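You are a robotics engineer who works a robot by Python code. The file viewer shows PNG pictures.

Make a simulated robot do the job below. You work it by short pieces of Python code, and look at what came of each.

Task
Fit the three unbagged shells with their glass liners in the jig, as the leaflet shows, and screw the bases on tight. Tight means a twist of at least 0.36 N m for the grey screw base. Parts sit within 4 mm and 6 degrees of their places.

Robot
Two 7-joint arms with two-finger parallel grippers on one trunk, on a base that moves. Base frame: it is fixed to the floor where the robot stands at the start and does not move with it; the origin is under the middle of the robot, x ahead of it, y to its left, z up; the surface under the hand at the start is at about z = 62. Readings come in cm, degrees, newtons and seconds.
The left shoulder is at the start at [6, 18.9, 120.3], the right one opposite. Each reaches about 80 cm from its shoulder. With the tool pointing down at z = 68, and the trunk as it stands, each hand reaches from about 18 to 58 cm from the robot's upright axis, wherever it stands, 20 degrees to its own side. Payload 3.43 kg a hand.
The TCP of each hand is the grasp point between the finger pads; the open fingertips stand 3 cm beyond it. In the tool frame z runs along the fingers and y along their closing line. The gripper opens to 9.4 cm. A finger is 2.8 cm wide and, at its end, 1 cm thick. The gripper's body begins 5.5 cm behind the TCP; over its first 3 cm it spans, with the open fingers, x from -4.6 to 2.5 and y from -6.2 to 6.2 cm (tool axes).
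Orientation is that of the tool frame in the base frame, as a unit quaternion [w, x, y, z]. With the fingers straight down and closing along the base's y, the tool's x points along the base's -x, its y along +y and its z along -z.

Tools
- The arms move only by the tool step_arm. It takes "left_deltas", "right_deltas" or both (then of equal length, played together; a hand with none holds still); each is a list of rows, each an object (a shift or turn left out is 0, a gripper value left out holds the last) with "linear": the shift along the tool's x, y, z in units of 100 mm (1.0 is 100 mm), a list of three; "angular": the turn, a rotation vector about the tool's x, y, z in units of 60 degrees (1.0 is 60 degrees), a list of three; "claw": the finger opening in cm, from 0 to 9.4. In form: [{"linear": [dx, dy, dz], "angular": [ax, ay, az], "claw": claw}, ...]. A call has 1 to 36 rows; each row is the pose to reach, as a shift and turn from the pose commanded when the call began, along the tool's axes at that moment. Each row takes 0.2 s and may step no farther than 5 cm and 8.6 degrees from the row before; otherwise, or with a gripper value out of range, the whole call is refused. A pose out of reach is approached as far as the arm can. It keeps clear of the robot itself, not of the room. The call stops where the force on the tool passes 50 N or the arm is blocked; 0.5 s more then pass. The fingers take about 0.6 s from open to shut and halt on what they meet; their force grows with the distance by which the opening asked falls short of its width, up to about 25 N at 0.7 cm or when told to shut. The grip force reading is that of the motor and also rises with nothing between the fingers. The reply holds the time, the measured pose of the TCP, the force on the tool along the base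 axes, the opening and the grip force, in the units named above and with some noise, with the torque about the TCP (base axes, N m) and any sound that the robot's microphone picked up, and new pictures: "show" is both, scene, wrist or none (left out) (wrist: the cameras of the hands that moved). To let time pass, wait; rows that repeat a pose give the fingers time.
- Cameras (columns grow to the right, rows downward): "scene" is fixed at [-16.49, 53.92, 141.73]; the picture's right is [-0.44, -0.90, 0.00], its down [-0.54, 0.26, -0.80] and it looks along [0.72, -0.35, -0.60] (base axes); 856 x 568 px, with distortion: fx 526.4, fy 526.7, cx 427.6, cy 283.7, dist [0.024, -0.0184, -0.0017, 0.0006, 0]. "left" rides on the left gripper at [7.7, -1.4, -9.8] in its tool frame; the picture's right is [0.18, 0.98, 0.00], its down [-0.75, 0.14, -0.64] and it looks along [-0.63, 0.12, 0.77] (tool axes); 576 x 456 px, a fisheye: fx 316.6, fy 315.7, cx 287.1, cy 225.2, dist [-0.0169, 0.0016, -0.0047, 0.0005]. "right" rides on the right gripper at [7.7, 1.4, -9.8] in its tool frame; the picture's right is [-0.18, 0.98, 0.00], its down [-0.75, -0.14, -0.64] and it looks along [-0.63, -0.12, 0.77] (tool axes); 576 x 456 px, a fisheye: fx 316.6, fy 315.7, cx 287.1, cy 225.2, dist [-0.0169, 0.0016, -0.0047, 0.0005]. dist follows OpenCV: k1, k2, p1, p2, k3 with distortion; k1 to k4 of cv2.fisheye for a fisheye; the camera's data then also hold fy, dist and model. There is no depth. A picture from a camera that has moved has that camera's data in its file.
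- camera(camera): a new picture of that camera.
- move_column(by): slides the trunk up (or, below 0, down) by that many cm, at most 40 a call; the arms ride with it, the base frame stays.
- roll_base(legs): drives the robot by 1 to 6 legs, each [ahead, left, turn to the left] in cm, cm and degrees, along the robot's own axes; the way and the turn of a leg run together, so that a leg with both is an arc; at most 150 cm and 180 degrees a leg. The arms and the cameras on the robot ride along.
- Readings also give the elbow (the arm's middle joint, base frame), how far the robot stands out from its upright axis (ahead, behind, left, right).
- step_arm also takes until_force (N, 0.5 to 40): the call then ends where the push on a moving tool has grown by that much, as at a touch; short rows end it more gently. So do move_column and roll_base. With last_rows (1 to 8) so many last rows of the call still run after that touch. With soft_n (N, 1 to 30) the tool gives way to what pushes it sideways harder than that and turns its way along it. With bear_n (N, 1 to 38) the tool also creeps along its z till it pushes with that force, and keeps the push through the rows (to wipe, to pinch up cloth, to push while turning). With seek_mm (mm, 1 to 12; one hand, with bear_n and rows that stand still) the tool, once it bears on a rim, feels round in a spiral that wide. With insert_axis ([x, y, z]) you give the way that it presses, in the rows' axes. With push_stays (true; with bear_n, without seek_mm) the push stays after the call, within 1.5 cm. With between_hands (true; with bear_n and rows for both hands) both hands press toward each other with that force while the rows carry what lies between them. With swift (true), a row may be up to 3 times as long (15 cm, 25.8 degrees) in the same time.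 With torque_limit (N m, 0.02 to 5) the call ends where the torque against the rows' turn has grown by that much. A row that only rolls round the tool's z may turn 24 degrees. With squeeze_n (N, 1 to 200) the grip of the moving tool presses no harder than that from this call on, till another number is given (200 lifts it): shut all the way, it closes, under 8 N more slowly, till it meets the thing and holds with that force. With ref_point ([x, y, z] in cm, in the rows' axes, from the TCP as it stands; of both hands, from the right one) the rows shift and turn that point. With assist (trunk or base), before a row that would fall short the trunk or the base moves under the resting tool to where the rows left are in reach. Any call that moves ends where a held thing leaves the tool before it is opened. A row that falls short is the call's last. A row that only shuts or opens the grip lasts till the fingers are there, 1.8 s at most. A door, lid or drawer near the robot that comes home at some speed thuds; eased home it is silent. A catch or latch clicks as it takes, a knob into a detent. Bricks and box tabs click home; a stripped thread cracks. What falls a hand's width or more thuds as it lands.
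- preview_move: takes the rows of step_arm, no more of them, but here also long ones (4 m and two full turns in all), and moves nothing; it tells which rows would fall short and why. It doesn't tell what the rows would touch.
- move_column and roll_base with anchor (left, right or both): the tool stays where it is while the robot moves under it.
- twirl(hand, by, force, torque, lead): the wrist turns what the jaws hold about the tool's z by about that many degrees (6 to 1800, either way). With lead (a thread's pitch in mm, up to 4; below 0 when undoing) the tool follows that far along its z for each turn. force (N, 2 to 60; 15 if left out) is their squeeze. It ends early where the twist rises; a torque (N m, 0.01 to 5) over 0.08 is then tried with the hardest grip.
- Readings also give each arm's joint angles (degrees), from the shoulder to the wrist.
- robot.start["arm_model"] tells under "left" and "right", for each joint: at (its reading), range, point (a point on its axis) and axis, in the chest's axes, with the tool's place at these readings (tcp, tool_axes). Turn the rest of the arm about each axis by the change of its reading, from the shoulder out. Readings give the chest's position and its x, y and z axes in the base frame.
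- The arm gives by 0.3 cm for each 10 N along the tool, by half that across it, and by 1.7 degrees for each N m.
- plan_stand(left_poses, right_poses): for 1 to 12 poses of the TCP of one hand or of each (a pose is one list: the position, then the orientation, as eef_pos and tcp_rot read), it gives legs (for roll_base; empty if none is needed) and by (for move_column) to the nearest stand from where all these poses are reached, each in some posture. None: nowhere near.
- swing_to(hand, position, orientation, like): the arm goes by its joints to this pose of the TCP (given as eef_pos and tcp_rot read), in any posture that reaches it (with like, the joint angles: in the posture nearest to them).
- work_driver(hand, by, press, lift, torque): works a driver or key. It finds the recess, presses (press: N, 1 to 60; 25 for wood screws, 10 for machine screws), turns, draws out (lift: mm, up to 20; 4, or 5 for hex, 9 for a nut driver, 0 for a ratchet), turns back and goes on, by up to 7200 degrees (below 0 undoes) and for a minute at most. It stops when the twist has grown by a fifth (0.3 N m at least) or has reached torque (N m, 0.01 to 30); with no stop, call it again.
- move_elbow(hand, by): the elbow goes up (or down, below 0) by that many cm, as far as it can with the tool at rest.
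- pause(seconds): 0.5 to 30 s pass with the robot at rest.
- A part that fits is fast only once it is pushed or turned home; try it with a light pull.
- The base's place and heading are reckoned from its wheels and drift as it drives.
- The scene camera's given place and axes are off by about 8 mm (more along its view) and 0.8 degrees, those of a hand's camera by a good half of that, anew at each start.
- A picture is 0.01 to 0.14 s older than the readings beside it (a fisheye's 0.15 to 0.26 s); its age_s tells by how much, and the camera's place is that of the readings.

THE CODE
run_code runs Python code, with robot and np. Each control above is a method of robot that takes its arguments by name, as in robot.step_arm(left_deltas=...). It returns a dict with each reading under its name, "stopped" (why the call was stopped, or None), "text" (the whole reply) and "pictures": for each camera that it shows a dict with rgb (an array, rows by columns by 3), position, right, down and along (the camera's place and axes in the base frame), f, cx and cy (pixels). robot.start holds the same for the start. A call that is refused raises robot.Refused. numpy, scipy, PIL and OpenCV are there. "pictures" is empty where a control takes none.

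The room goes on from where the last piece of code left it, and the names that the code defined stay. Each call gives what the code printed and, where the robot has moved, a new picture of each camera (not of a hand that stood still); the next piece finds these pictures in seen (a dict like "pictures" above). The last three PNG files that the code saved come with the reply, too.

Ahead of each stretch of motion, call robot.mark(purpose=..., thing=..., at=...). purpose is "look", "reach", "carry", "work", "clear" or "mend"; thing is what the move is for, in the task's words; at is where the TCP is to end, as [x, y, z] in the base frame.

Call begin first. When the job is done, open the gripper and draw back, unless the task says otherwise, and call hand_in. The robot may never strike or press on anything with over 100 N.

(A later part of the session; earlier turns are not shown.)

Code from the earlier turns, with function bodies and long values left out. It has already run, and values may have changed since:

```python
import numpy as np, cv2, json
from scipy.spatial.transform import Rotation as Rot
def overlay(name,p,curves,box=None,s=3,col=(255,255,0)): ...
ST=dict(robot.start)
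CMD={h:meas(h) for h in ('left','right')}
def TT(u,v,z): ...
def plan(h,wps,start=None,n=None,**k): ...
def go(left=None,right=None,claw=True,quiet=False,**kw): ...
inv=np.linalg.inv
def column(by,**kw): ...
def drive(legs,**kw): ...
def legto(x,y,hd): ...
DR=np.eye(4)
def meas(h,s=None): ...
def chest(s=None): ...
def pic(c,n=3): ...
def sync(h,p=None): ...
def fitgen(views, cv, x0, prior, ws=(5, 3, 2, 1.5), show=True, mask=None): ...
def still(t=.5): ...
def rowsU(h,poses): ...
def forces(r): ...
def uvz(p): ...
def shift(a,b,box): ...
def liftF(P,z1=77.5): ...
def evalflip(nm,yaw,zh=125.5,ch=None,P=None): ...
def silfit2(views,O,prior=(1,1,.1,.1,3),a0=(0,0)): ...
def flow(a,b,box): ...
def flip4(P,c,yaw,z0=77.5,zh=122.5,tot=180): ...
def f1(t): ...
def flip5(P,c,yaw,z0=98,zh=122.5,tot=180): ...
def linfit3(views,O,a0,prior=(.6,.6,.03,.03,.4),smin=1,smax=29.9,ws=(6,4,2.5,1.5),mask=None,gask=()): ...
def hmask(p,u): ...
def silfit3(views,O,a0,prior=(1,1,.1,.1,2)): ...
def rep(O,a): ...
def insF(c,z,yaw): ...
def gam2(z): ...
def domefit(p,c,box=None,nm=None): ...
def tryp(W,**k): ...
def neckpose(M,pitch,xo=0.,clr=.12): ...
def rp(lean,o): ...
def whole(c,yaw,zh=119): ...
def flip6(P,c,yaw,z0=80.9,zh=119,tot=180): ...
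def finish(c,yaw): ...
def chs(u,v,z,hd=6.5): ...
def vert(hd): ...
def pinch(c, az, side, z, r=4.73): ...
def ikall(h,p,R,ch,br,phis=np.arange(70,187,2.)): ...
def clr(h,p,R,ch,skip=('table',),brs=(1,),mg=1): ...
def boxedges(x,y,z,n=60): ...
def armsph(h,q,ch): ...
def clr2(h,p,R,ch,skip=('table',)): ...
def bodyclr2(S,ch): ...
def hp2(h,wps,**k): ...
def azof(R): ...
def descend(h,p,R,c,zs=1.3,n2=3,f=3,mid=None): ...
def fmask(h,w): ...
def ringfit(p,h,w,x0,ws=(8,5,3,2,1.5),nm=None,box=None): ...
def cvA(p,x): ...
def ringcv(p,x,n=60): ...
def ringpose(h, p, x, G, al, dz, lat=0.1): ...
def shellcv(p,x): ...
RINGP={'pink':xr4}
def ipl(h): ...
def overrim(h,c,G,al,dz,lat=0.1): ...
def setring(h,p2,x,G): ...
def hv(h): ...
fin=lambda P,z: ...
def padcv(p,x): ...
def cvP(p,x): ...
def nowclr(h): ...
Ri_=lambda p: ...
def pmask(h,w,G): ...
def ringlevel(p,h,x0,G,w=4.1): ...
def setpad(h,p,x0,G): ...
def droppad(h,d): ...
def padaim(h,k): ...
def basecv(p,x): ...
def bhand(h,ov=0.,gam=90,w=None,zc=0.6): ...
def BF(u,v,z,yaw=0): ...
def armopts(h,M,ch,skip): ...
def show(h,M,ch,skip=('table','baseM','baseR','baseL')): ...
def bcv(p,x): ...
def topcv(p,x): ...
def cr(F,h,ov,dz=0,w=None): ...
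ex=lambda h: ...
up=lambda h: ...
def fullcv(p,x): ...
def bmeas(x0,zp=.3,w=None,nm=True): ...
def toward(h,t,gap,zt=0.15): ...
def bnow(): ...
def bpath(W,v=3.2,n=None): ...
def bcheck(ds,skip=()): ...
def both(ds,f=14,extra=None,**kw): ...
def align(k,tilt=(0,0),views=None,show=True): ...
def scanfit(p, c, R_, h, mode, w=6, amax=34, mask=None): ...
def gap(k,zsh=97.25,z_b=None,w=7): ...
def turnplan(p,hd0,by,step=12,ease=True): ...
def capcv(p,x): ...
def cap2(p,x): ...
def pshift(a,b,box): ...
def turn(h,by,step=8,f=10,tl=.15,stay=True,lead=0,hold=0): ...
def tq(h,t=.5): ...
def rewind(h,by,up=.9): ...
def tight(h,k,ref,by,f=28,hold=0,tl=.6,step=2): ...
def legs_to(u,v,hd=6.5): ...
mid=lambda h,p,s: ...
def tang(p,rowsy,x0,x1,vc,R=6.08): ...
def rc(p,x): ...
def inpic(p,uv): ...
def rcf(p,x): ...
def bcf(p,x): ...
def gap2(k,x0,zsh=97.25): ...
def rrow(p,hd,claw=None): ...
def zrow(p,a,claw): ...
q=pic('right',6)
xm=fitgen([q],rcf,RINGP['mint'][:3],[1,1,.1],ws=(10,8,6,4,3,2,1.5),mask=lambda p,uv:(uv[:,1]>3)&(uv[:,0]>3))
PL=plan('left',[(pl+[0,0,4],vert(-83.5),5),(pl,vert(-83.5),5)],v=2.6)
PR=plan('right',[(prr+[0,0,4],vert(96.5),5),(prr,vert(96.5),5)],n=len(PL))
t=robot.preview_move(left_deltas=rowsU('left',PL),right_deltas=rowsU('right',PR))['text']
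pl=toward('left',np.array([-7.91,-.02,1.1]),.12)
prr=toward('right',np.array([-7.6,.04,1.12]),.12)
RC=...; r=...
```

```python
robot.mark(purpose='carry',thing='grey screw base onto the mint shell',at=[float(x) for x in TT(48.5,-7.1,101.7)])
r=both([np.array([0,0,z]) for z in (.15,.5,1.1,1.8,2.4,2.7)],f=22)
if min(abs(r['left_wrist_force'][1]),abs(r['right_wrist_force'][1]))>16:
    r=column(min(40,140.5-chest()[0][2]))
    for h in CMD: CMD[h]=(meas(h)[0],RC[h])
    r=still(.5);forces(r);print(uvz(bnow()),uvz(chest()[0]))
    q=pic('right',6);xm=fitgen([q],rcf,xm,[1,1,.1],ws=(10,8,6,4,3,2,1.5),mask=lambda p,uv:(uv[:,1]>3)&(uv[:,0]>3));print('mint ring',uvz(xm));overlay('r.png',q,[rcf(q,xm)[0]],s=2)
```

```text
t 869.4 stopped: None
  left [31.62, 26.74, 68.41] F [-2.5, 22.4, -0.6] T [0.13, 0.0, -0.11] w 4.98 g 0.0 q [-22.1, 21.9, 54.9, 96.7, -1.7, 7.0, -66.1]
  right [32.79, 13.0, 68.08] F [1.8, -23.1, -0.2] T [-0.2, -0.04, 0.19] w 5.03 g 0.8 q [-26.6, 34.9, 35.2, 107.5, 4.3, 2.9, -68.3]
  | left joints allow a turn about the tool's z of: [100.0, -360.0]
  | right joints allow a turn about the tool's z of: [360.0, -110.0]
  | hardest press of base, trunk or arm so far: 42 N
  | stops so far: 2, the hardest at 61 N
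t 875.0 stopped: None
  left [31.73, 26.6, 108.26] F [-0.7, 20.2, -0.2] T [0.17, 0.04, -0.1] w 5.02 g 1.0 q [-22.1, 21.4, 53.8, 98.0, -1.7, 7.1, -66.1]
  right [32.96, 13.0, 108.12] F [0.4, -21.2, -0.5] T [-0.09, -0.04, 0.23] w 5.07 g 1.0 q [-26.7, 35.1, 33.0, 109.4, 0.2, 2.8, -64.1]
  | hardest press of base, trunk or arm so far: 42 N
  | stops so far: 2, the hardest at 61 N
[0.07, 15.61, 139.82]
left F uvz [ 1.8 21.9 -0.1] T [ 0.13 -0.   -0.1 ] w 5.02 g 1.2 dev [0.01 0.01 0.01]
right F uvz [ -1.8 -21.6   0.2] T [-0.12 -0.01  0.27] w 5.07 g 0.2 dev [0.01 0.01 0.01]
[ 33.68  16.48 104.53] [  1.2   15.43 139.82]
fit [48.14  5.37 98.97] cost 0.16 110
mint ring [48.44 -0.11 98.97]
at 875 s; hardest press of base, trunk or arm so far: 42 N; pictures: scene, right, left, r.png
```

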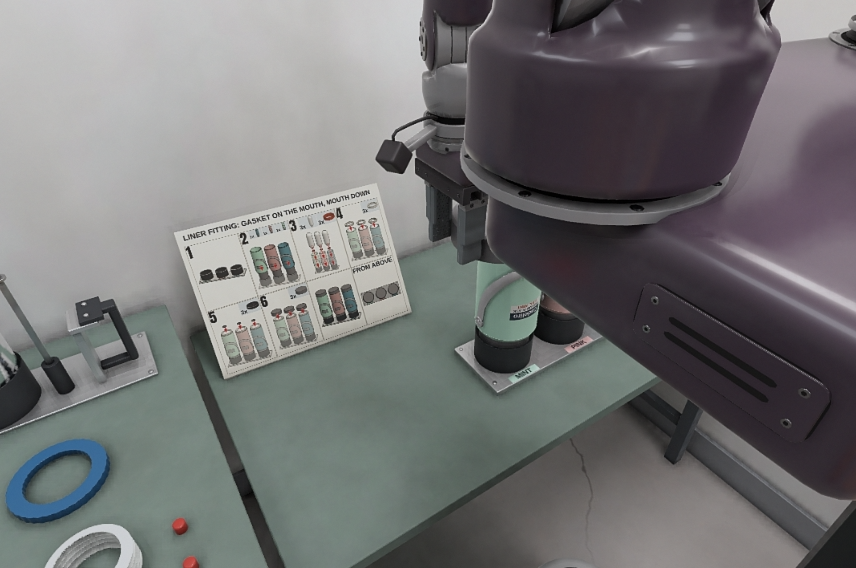

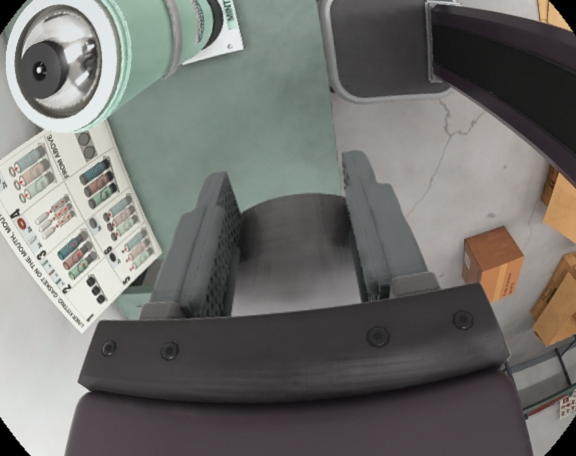

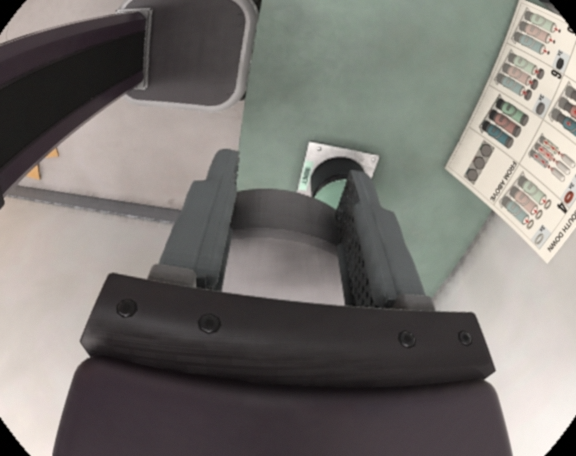

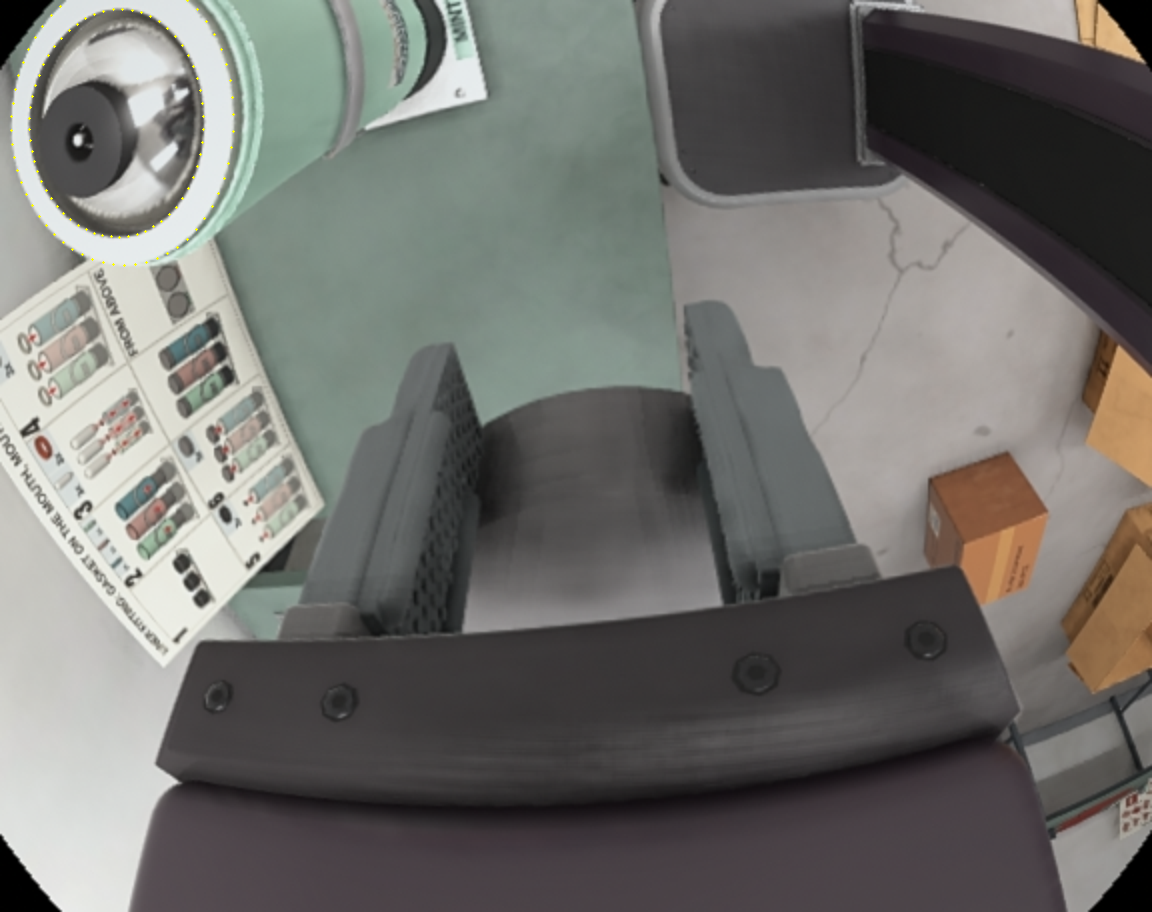

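```python
d=xm[:3]-bnow();d[2]=0;x0,y0,hh=ST['robot x, y, heading'];dd=inv(DR)[:3,:3]@d
L=[legto(x0+dd[0],y0+dd[1],hh)];print(L)
r=drive(L);RC={h:vert(azof(meas(h)[1])) for h in CMD}
for h in CMD: CMD[h]=(meas(h)[0],RC[h])
r=still(.6);forces(r);print(uvz(bnow()),uvz(chest()[0]),[azof(RC[h]) for h in RC])
RINGP['mint'][:2]=xm[:2];o=align('mint')
```

```text
[[14.919290462987846, -16.448539376764664, 0.0]]
t 879.6 stopped: None
  left [48.0, 11.44, 108.45] F [-1.3, 21.1, 0.3] T [0.17, 0.06, -0.08] w 5.02 g 1.0 q [-22.1, 21.3, 53.8, 98.1, -1.8, 7.2, -66.0]
  right [49.34, -2.35, 108.09] F [0.8, -22.5, -1.0] T [-0.1, -0.03, 0.26] w 5.06 g 1.5 q [-26.8, 35.0, 33.0, 109.5, 0.4, 2.8, -64.1]
  | hardest press of base, trunk or arm so far: 42 N
  | stops so far: 2, the hardest at 61 N
[16.2, 0.15, 5.2] [16.54, 0.17, 139.71] [38.4, 25.6, 27.4, 27.7]
left F uvz [ 1.7 22.5 -0.3] T [ 0.15 -0.01 -0.09] w 5.02 g 0.8 dev [-0.02  0.05  0.  ]
right F uvz [ -1.4 -22.2  -0.2] T [-0.11 -0.01  0.29] w 5.06 g 0.9 dev [-0.03  0.04  0.  ]
[ 48.44  -0.24 104.61] [ 16.05  -1.49 139.78] [np.float64(-83.62521714459797), np.float64(96.78428419844413)]
left ring [48.28 -0.27 98.78] base [ 48.43  -0.29 104.49] in tool [-6.98 -0.06  3.7 ] ring-base [-0.15  0.02 -5.71]
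right ring [48.33 -0.22 98.78] base [ 48.37  -0.01 104.48] in tool [-7.16  0.04  3.7 ] ring-base [-0.04 -0.21 -5.7 ]
at 880 s; hardest press of base, trunk or arm so far: 42 N; pictures: scene, right, left, l.png, r.png
```

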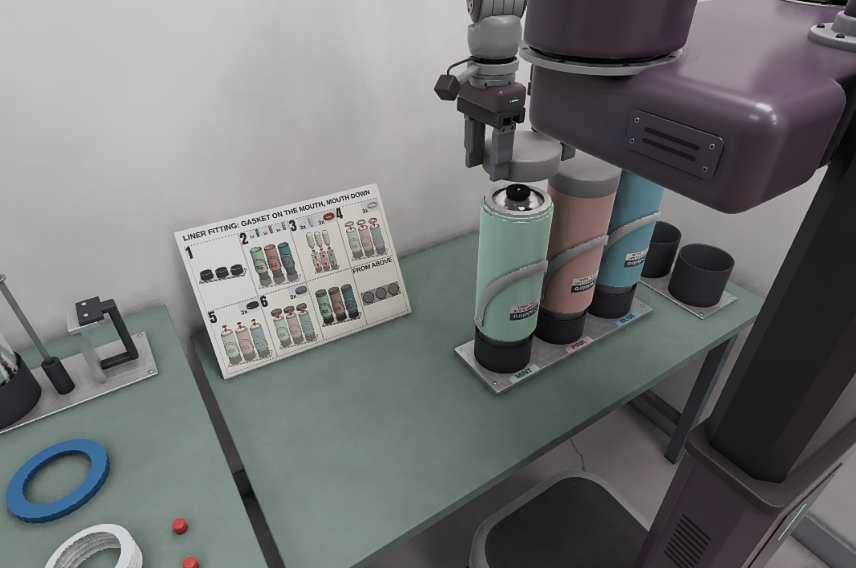

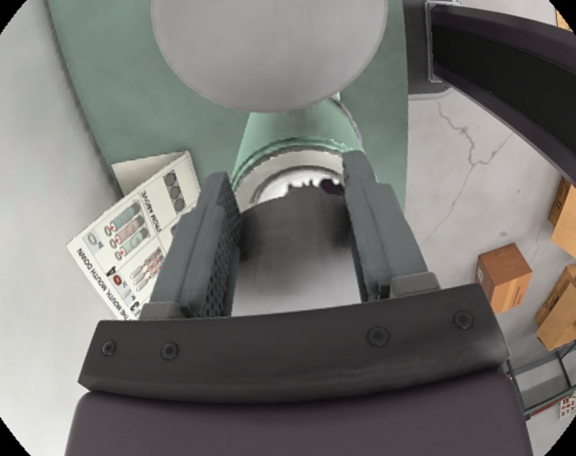

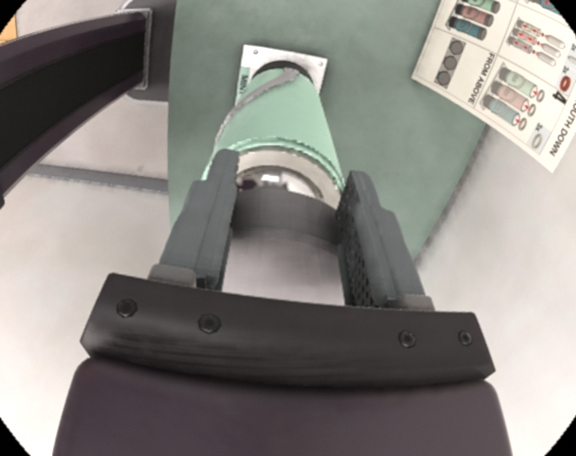

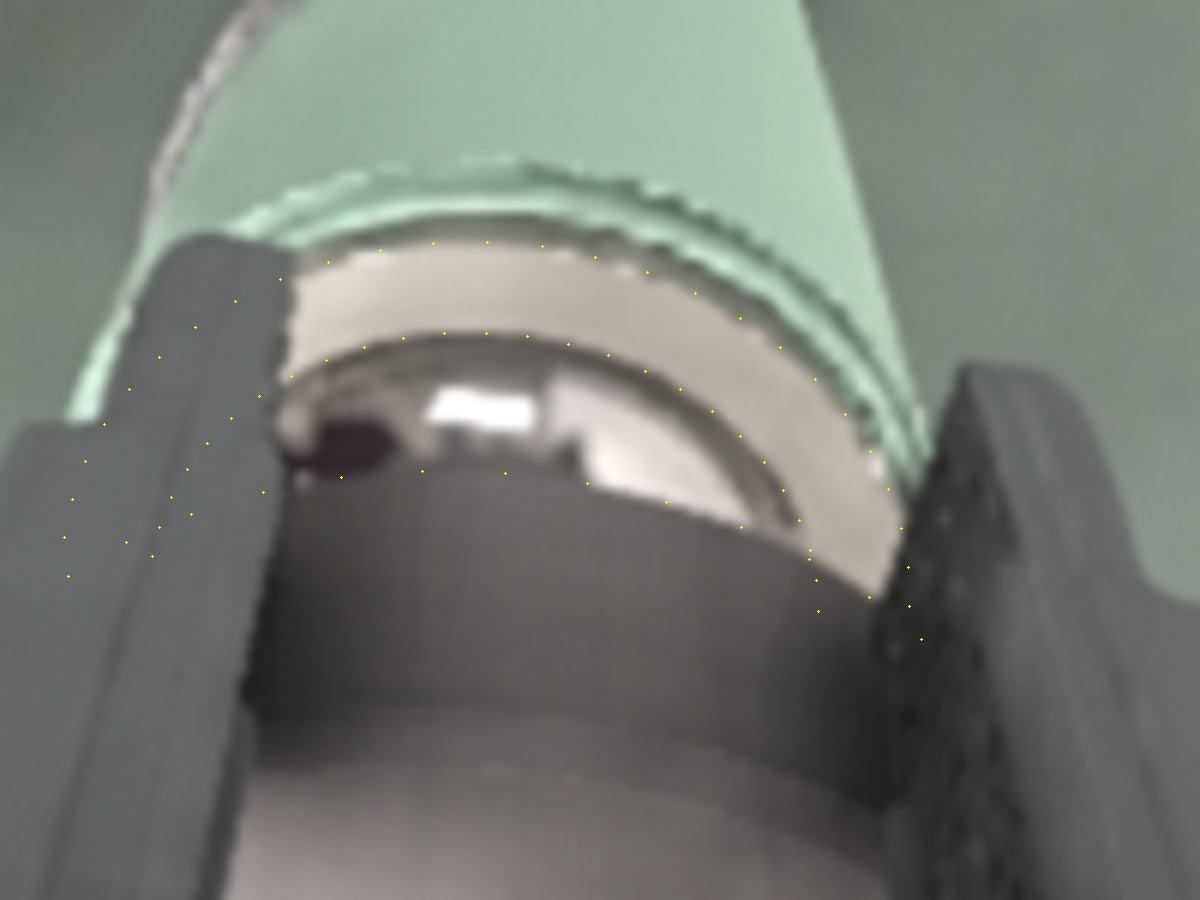

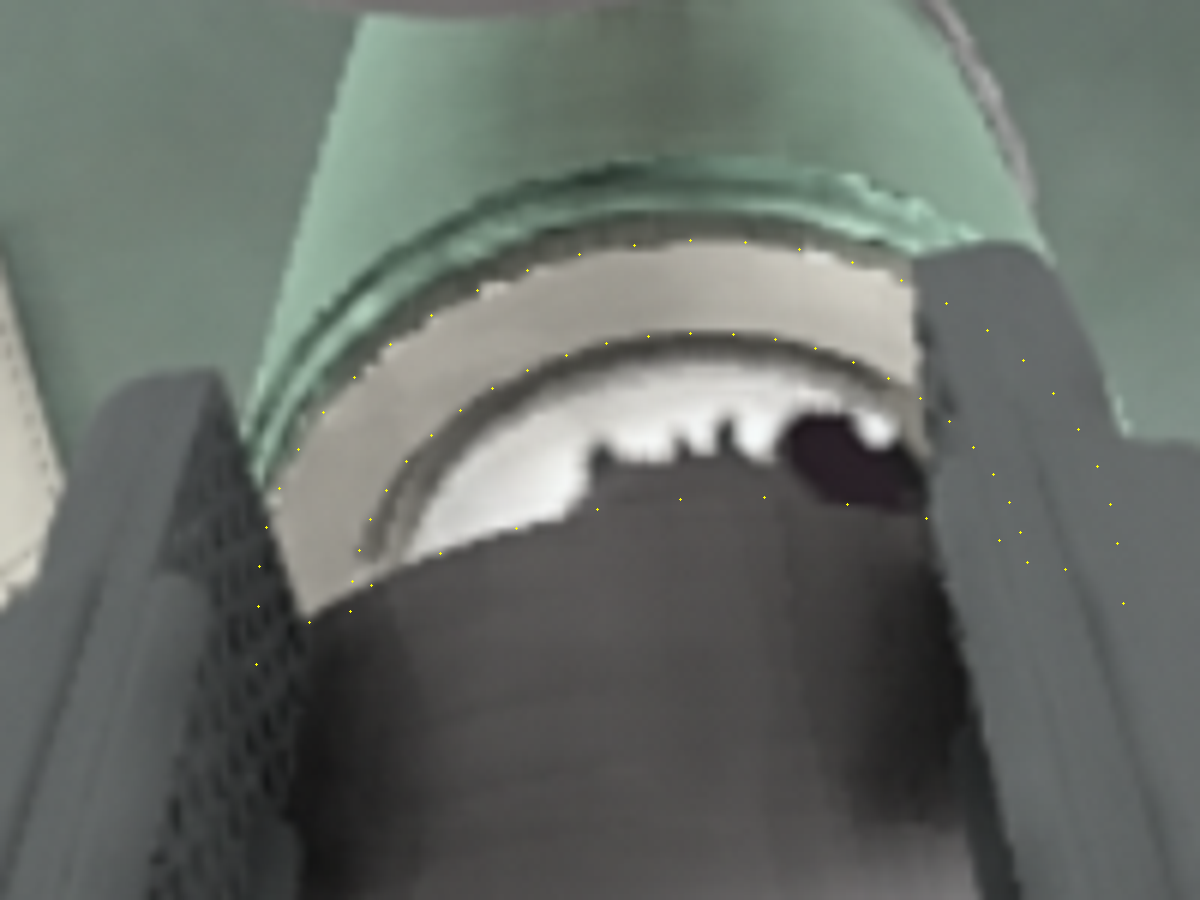

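```python
r=column(-5.1)
for h in CMD: CMD[h]=(meas(h)[0],RC[h])
r=still(.5);forces(r);print(uvz(bnow()))
g=gap2('mint',{'left':TT(48.3,-.6,97.25),'right':TT(48.35,.15,97.25)});print(uvz(g))
```

```text
t 881.5 stopped: None
  left [47.87, 11.48, 103.24] F [-2.0, 21.3, -0.3] T [0.2, 0.0, -0.14] w 5.02 g 0.8 q [-22.1, 21.7, 54.0, 97.7, -1.8, 7.0, -66.1]
  right [49.15, -2.15, 103.04] F [1.3, -21.8, -0.2] T [-0.08, -0.04, 0.21] w 5.06 g 1.6 q [-26.8, 35.5, 33.1, 109.2, 0.7, 2.6, -64.3]
  | hardest press of base, trunk or arm so far: 42 N
  | stops so far: 2, the hardest at 61 N
[16.34, 0.3, 134.97]
left F uvz [ 0.7 21.5 -1.1] T [ 0.19 -0.01 -0.19] w 5.02 g 1.5 dev [ 0.03  0.01 -0.03]
right F uvz [ -0.6 -21.8   0.4] T [-0.08  0.04  0.23] w 5.06 g 1.3 dev [ 0.03  0.01 -0.03]
[48.33 -0.15 99.44]
left shell [48.4  -0.7  97.25] tool [ 48.47   6.65 103.29] base [48.36 -0.26 99.52] fit [48.21 -0.09 99.52] shell-base [ 0.04 -0.43 -2.27] [ 0.19 -0.61 -2.27]
right shell [48.57  0.19 97.25] tool [ 48.55  -7.15 103.28] base [48.33 -0.03 99.56] fit [48.45  0.03 99.56] shell-base [ 0.24  0.22 -2.31] [ 0.12  0.15 -2.31]
[ 0.14 -0.11 -2.29]
at 882 s; hardest press of base, trunk or arm so far: 42 N; pictures: scene, right, left, l.png, r.png
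```

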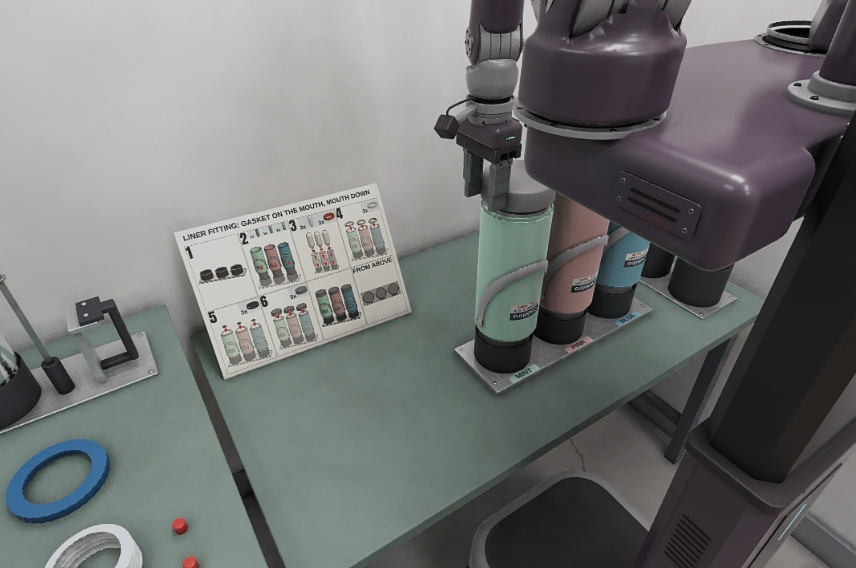

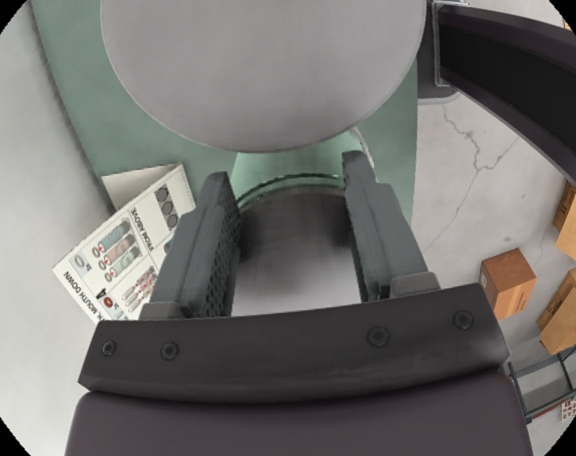

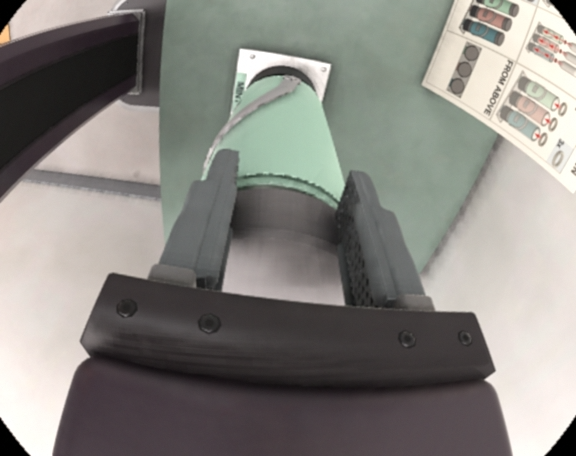

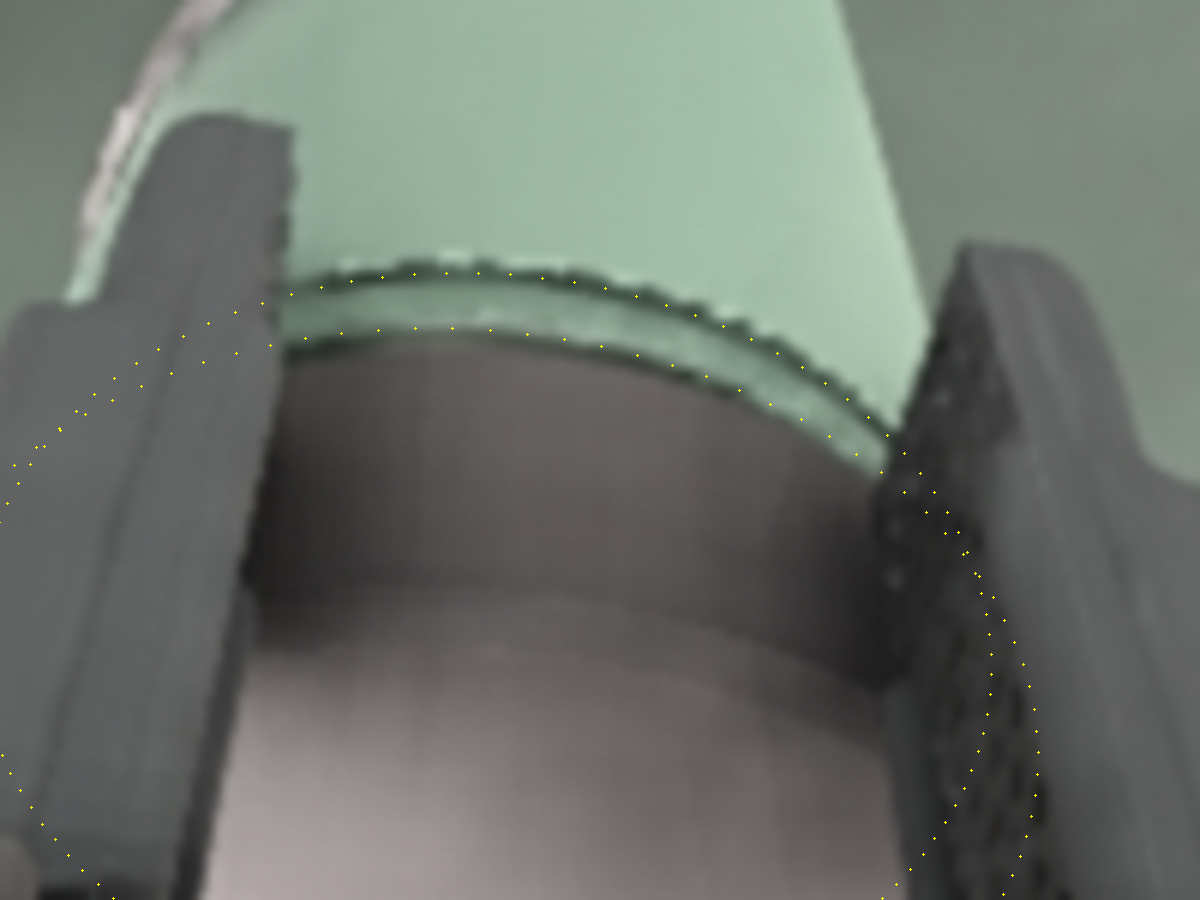

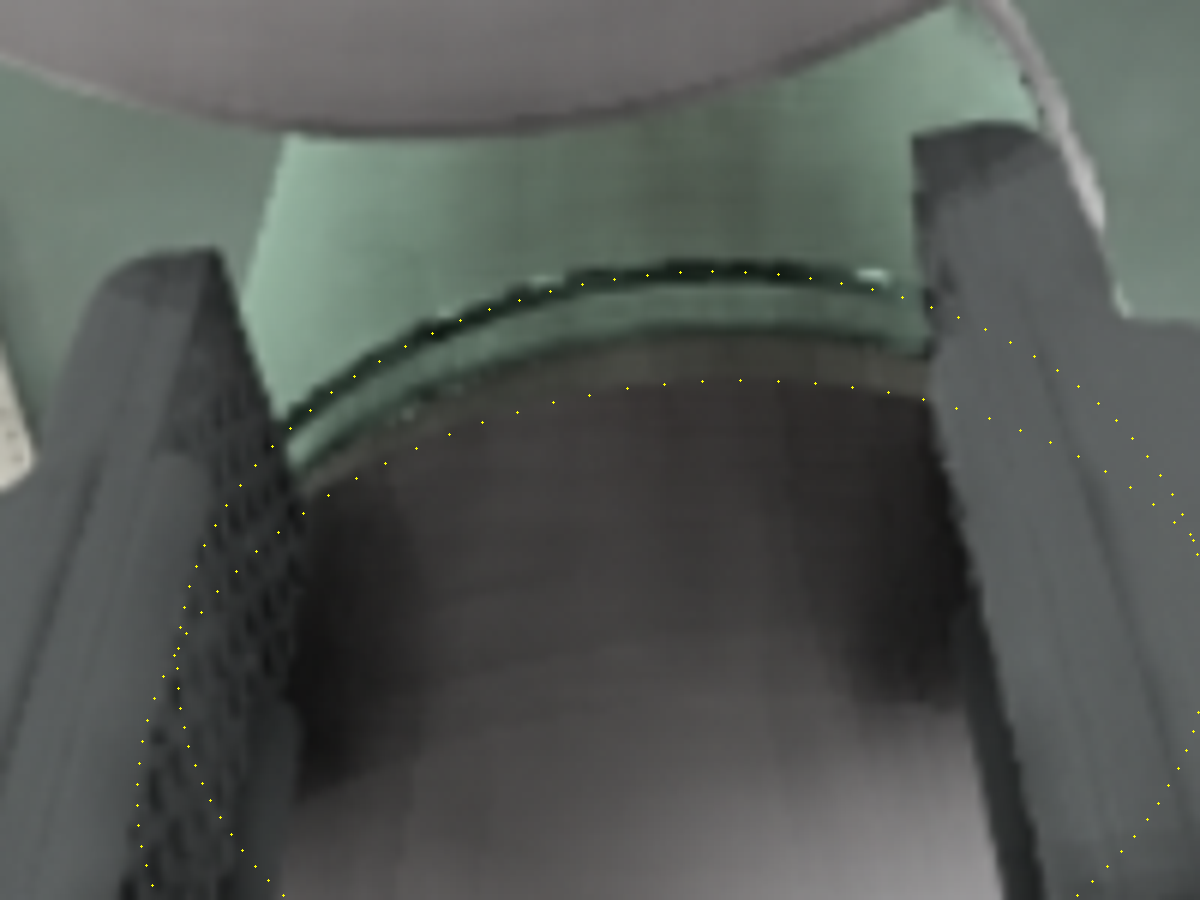

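```python
ds=[TT(0,-.13*min(1,z/.35),-z) for z in (.15,.4,.7,.95,1.2,1.4,1.6,1.8,2.0)]
r=both(ds,f=20,until_force=5);print(uvz(bnow()),uvz(meas('left')[0]),uvz(meas('right')[0]))
r=still(.5);forces(r)
g=gap2('mint',{'left':TT(48.4,-.6,97.25),'right':TT(48.5,.15,97.25)});print(uvz(g))
```

```text
t 884.0 stopped: stopped in row 8 (left hand): the force on the tool changed by as much as was asked; the commanded pose now lies on the row's line, as far along as the tool got
  left [47.88, 11.47, 101.93] F [-0.7, 2.9, 1.0] T [0.0, 0.02, -0.1] w 4.96 g 0.6 q [-22.2, 24.4, 54.7, 95.7, -1.6, 5.7, -66.2]
  right [49.17, -2.44, 101.62] F [0.1, -3.0, 0.9] T [0.01, -0.01, 0.08] w 5.05 g 0.1 q [-26.5, 37.4, 34.9, 106.8, 2.9, 1.3, -67.0]
  | left joints allow a turn about the tool's z of: [260.0, -240.0]
  | right joints allow a turn about the tool's z of: [360.0, -270.0]
  | hardest press of base, trunk or arm so far: 42 N
  | stops so far: 2, the hardest at 61 N
  | stopped in row 8 (left hand): the force on the tool changed by as much as was asked; the commanded pose now lies on the row's line, as far along as the tool got
[48.27 -0.31 98.1 ] [ 48.37   6.67 101.93] [ 48.31  -7.3  101.62]
left F uvz [0.2 3.2 0. ] T [ 0.03  0.02 -0.08] w 4.99 g 0.0 dev [-0.02 -0.01  0.  ]
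right F uvz [ 0.5 -3.1 -0. ] T [-0.02  0.02  0.1 ] w 5.03 g 0.0 dev [-0.02  0.    0.  ]
left shell [48.47 -0.76 97.25] tool [ 48.52   6.51 101.87] base [48.39 -0.41 98.12] fit [48.41 -0.28 98.12] shell-base [ 0.08 -0.35 -0.87] [ 0.05 -0.48 -0.87]
right shell [48.43  0.1  97.25] tool [ 48.41  -7.31 101.71] base [48.15 -0.19 98.  ] fit [48.31 -0.32 98.  ] shell-base [ 0.28  0.29 -0.75] [ 0.12  0.42 -0.75]
[ 0.18 -0.03 -0.81]
at 884 s; hardest press of base, trunk or arm so far: 42 N; pictures: scene, right, left, l.png, r.png
```

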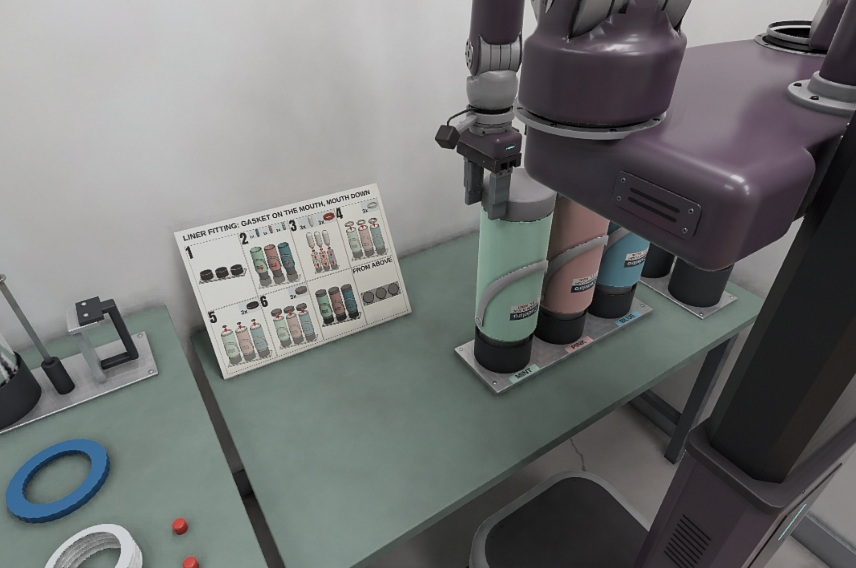

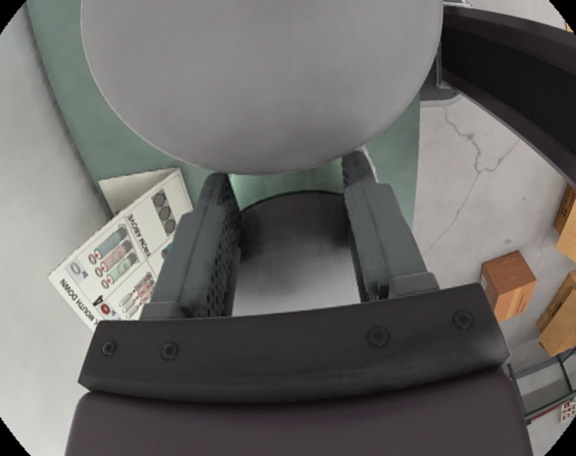

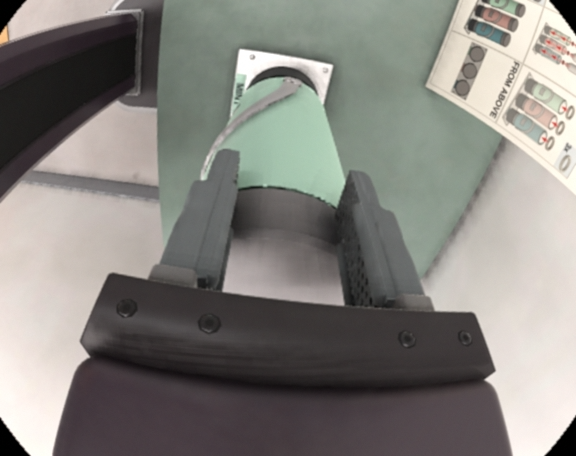

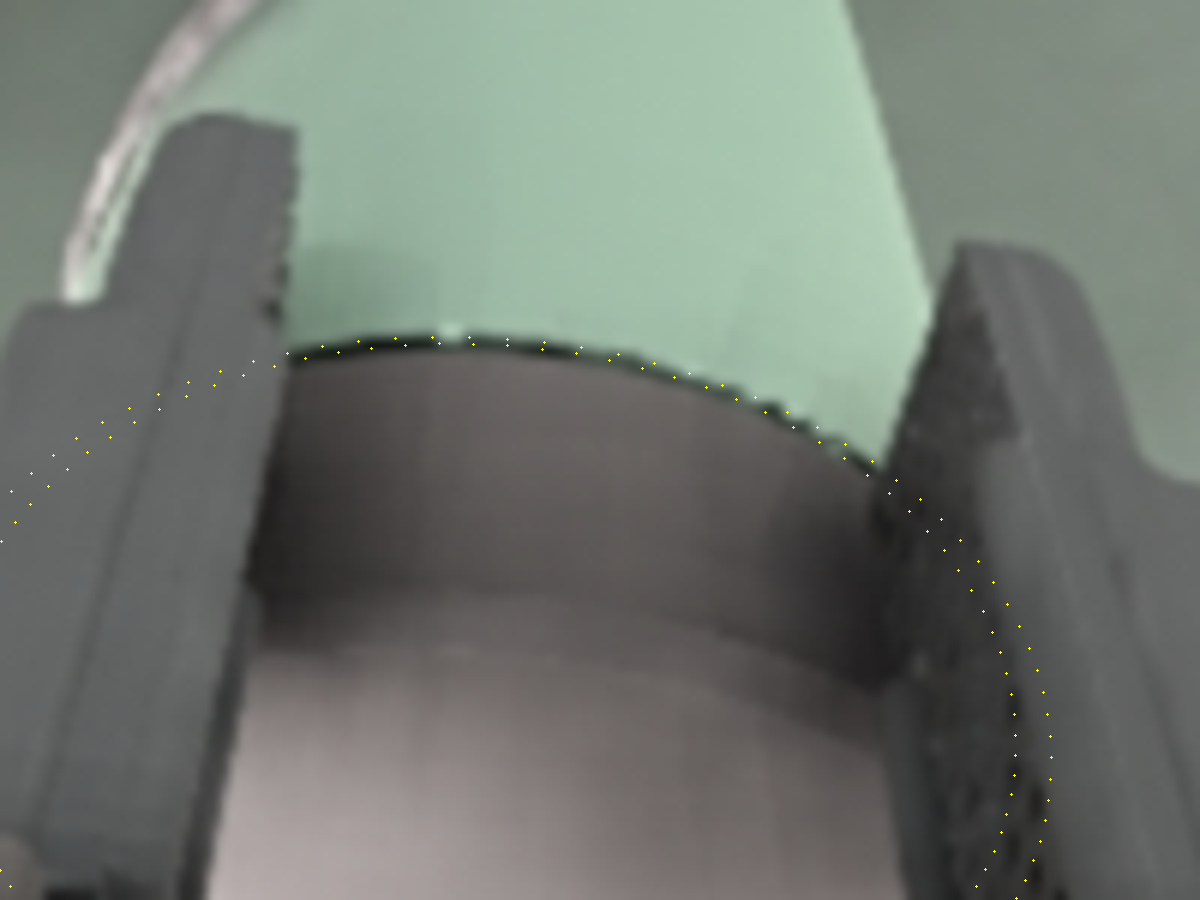

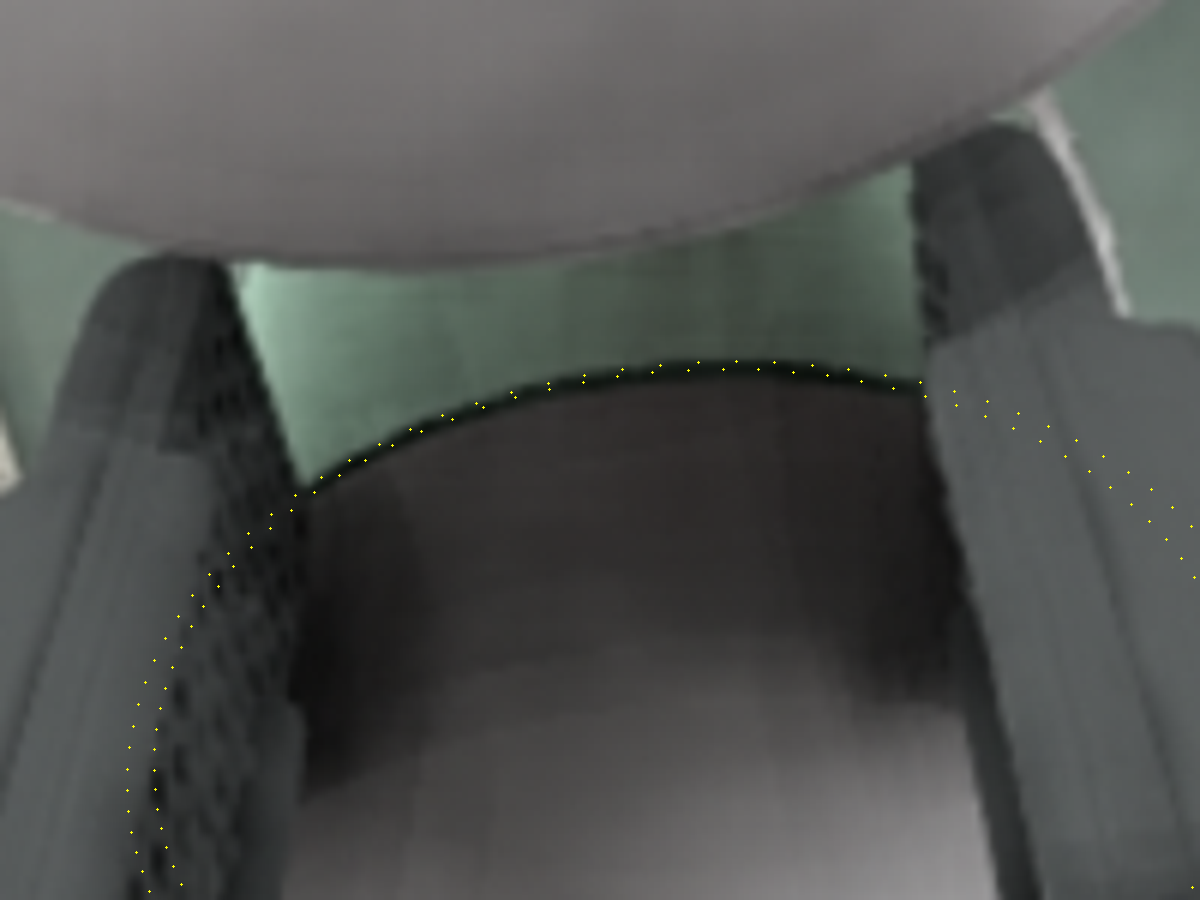

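```python
robot.mark(purpose='clear',thing='grey screw base on the mint shell',at=[float(x) for x in TT(48.3,-7.5,107.2)])
for h in CMD: CMD[h]=(meas(h)[0],RC[h])
r=go(left=[(CMD['left'][0]+TT(0,.25,0),RC['left'],6.8)]*2,right=[(CMD['right'][0]+TT(0,-.25,0),RC['right'],6.8)]*2)
r=column(5.6);r=still(.5)
o=bmeas(TT(48.4,-.3,101.6),zp=.1,w=6.8);ps2=pic('scene',6)
sync('right');sync('left');p0,R0=CMD['right'];h0=azof(R0);print(h0,np.degrees(Rot.from_matrix(R0.T@vert(h0)).as_rotvec()))
C=np.r_[o['right'][0][:2],0]
T=C+[0,0,106.2];s=[.08,.3,.6,.85,1]
PLp=plan('left',[(TT(46,21,110),vert(-83.5),6.8)],n=6)
for hs in (330,345,360):
    rr=[rrow(p0+(T-p0)*a,h0+b,c) for a,b,c in zip(s,(4,12,20,28,36),(7.2,7.8,8.4,8.8,8.8))]
    rr+=[rrow(T,hd,8.8) for hd in np.r_[np.linspace(h0+36,hs-7,11)[1:],hs]]
    PL=list(PLp)+[PLp[-1]]*(len(rr)-len(PLp))
    print(hs,robot.preview_move(right_deltas=rr,left_deltas=rowsU('left',PL))['text'])
```

```text
t 885.1 stopped: None
  left [47.99, 11.47, 101.79] F [-0.3, -0.6, 0.2] T [0.01, 0.02, -0.02] w 6.74 g 0.0 q [-21.7, 24.4, 54.7, 95.8, -1.1, 5.5, -67.3]
  right [49.37, -2.57, 101.62] F [-0.2, -0.2, 0.5] T [0.03, -0.02, 0.02] w 6.82 g 0.0 q [-26.2, 37.3, 35.1, 106.5, 3.0, 1.3, -67.5]
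  | left joints allow a turn about the tool's z of: [260.0, -240.0]
  | right joints allow a turn about the tool's z of: [360.0, -270.0]
  | hardest press of base, trunk or arm so far: 42 N
  | stops so far: 2, the hardest at 61 N
t 886.4 stopped: None
  left [48.09, 11.62, 107.25] F [0.6, 0.3, 0.5] T [0.02, -0.03, 0.02] w 6.74 g 0.0 q [-21.7, 24.4, 54.3, 96.2, -1.2, 5.5, -67.1]
  right [49.45, -2.59, 107.11] F [-0.5, 0.6, 0.1] T [-0.03, 0.02, 0.0] w 6.82 g 0.0 q [-26.1, 37.3, 34.6, 107.0, 3.1, 1.4, -67.6]
  | hardest press of base, trunk or arm so far: 42 N
  | stops so far: 2, the hardest at 61 N
[16.5, 0.34, 140.35]
left [ 48.45  -0.35 101.61] in tool [-7.1  -0.01  5.82] cmd-meas [0.06 0.09] -0.23
right [ 48.53  -0.5  101.65] in tool [-7.02  0.    5.59] cmd-meas [-0.04  0.03] -0.15
96.78459009718124 [ 0.57073806 -0.05205074 -0.00025925]
330 right hand would fall short: row 13, 14, 15, 16 (row 13: joint 7 at its end (1 is at the shoulder); short by 0.2 cm and 12.0 degrees; no clear posture reaches the last pose from here; it does with the base 10.0 cm ahead and 0.0 to the left; it does with the tool turned by [8.0, 13.0, 0.0] degrees about the base axes; with assist the robot looks for a place from which the rows are in reach)
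345 right hand would fall short: row 13, 14, 15 (row 13: joint 7 at its end (1 is at the shoulder); short by 0.3 cm and 17.0 degrees; no clear posture reaches the last pose from here; it does with the base 10.0 cm ahead and 0.0 to the left; it does with the tool turned by [4.0, 14.0, 0.0] degrees about the base axes; with assist the robot looks for a place from which the rows are in reach)
360 right hand would fall short: row 12, 13, 14, 15 (row 12: joint 7 at its end (1 is at the shoulder); short by 0.2 cm and 19.0 degrees; no clear posture reaches the last pose from here; it does with the base 10.0 cm ahead and 0.0 to the left; it does with the tool turned by [0.0, 15.0, 0.0] degrees about the base axes; with assist the robot looks for a place from which the rows are in reach)
at 887 s; hardest press of base, trunk or arm so far: 42 N; pictures: scene, right, left, l.png, r.png
```

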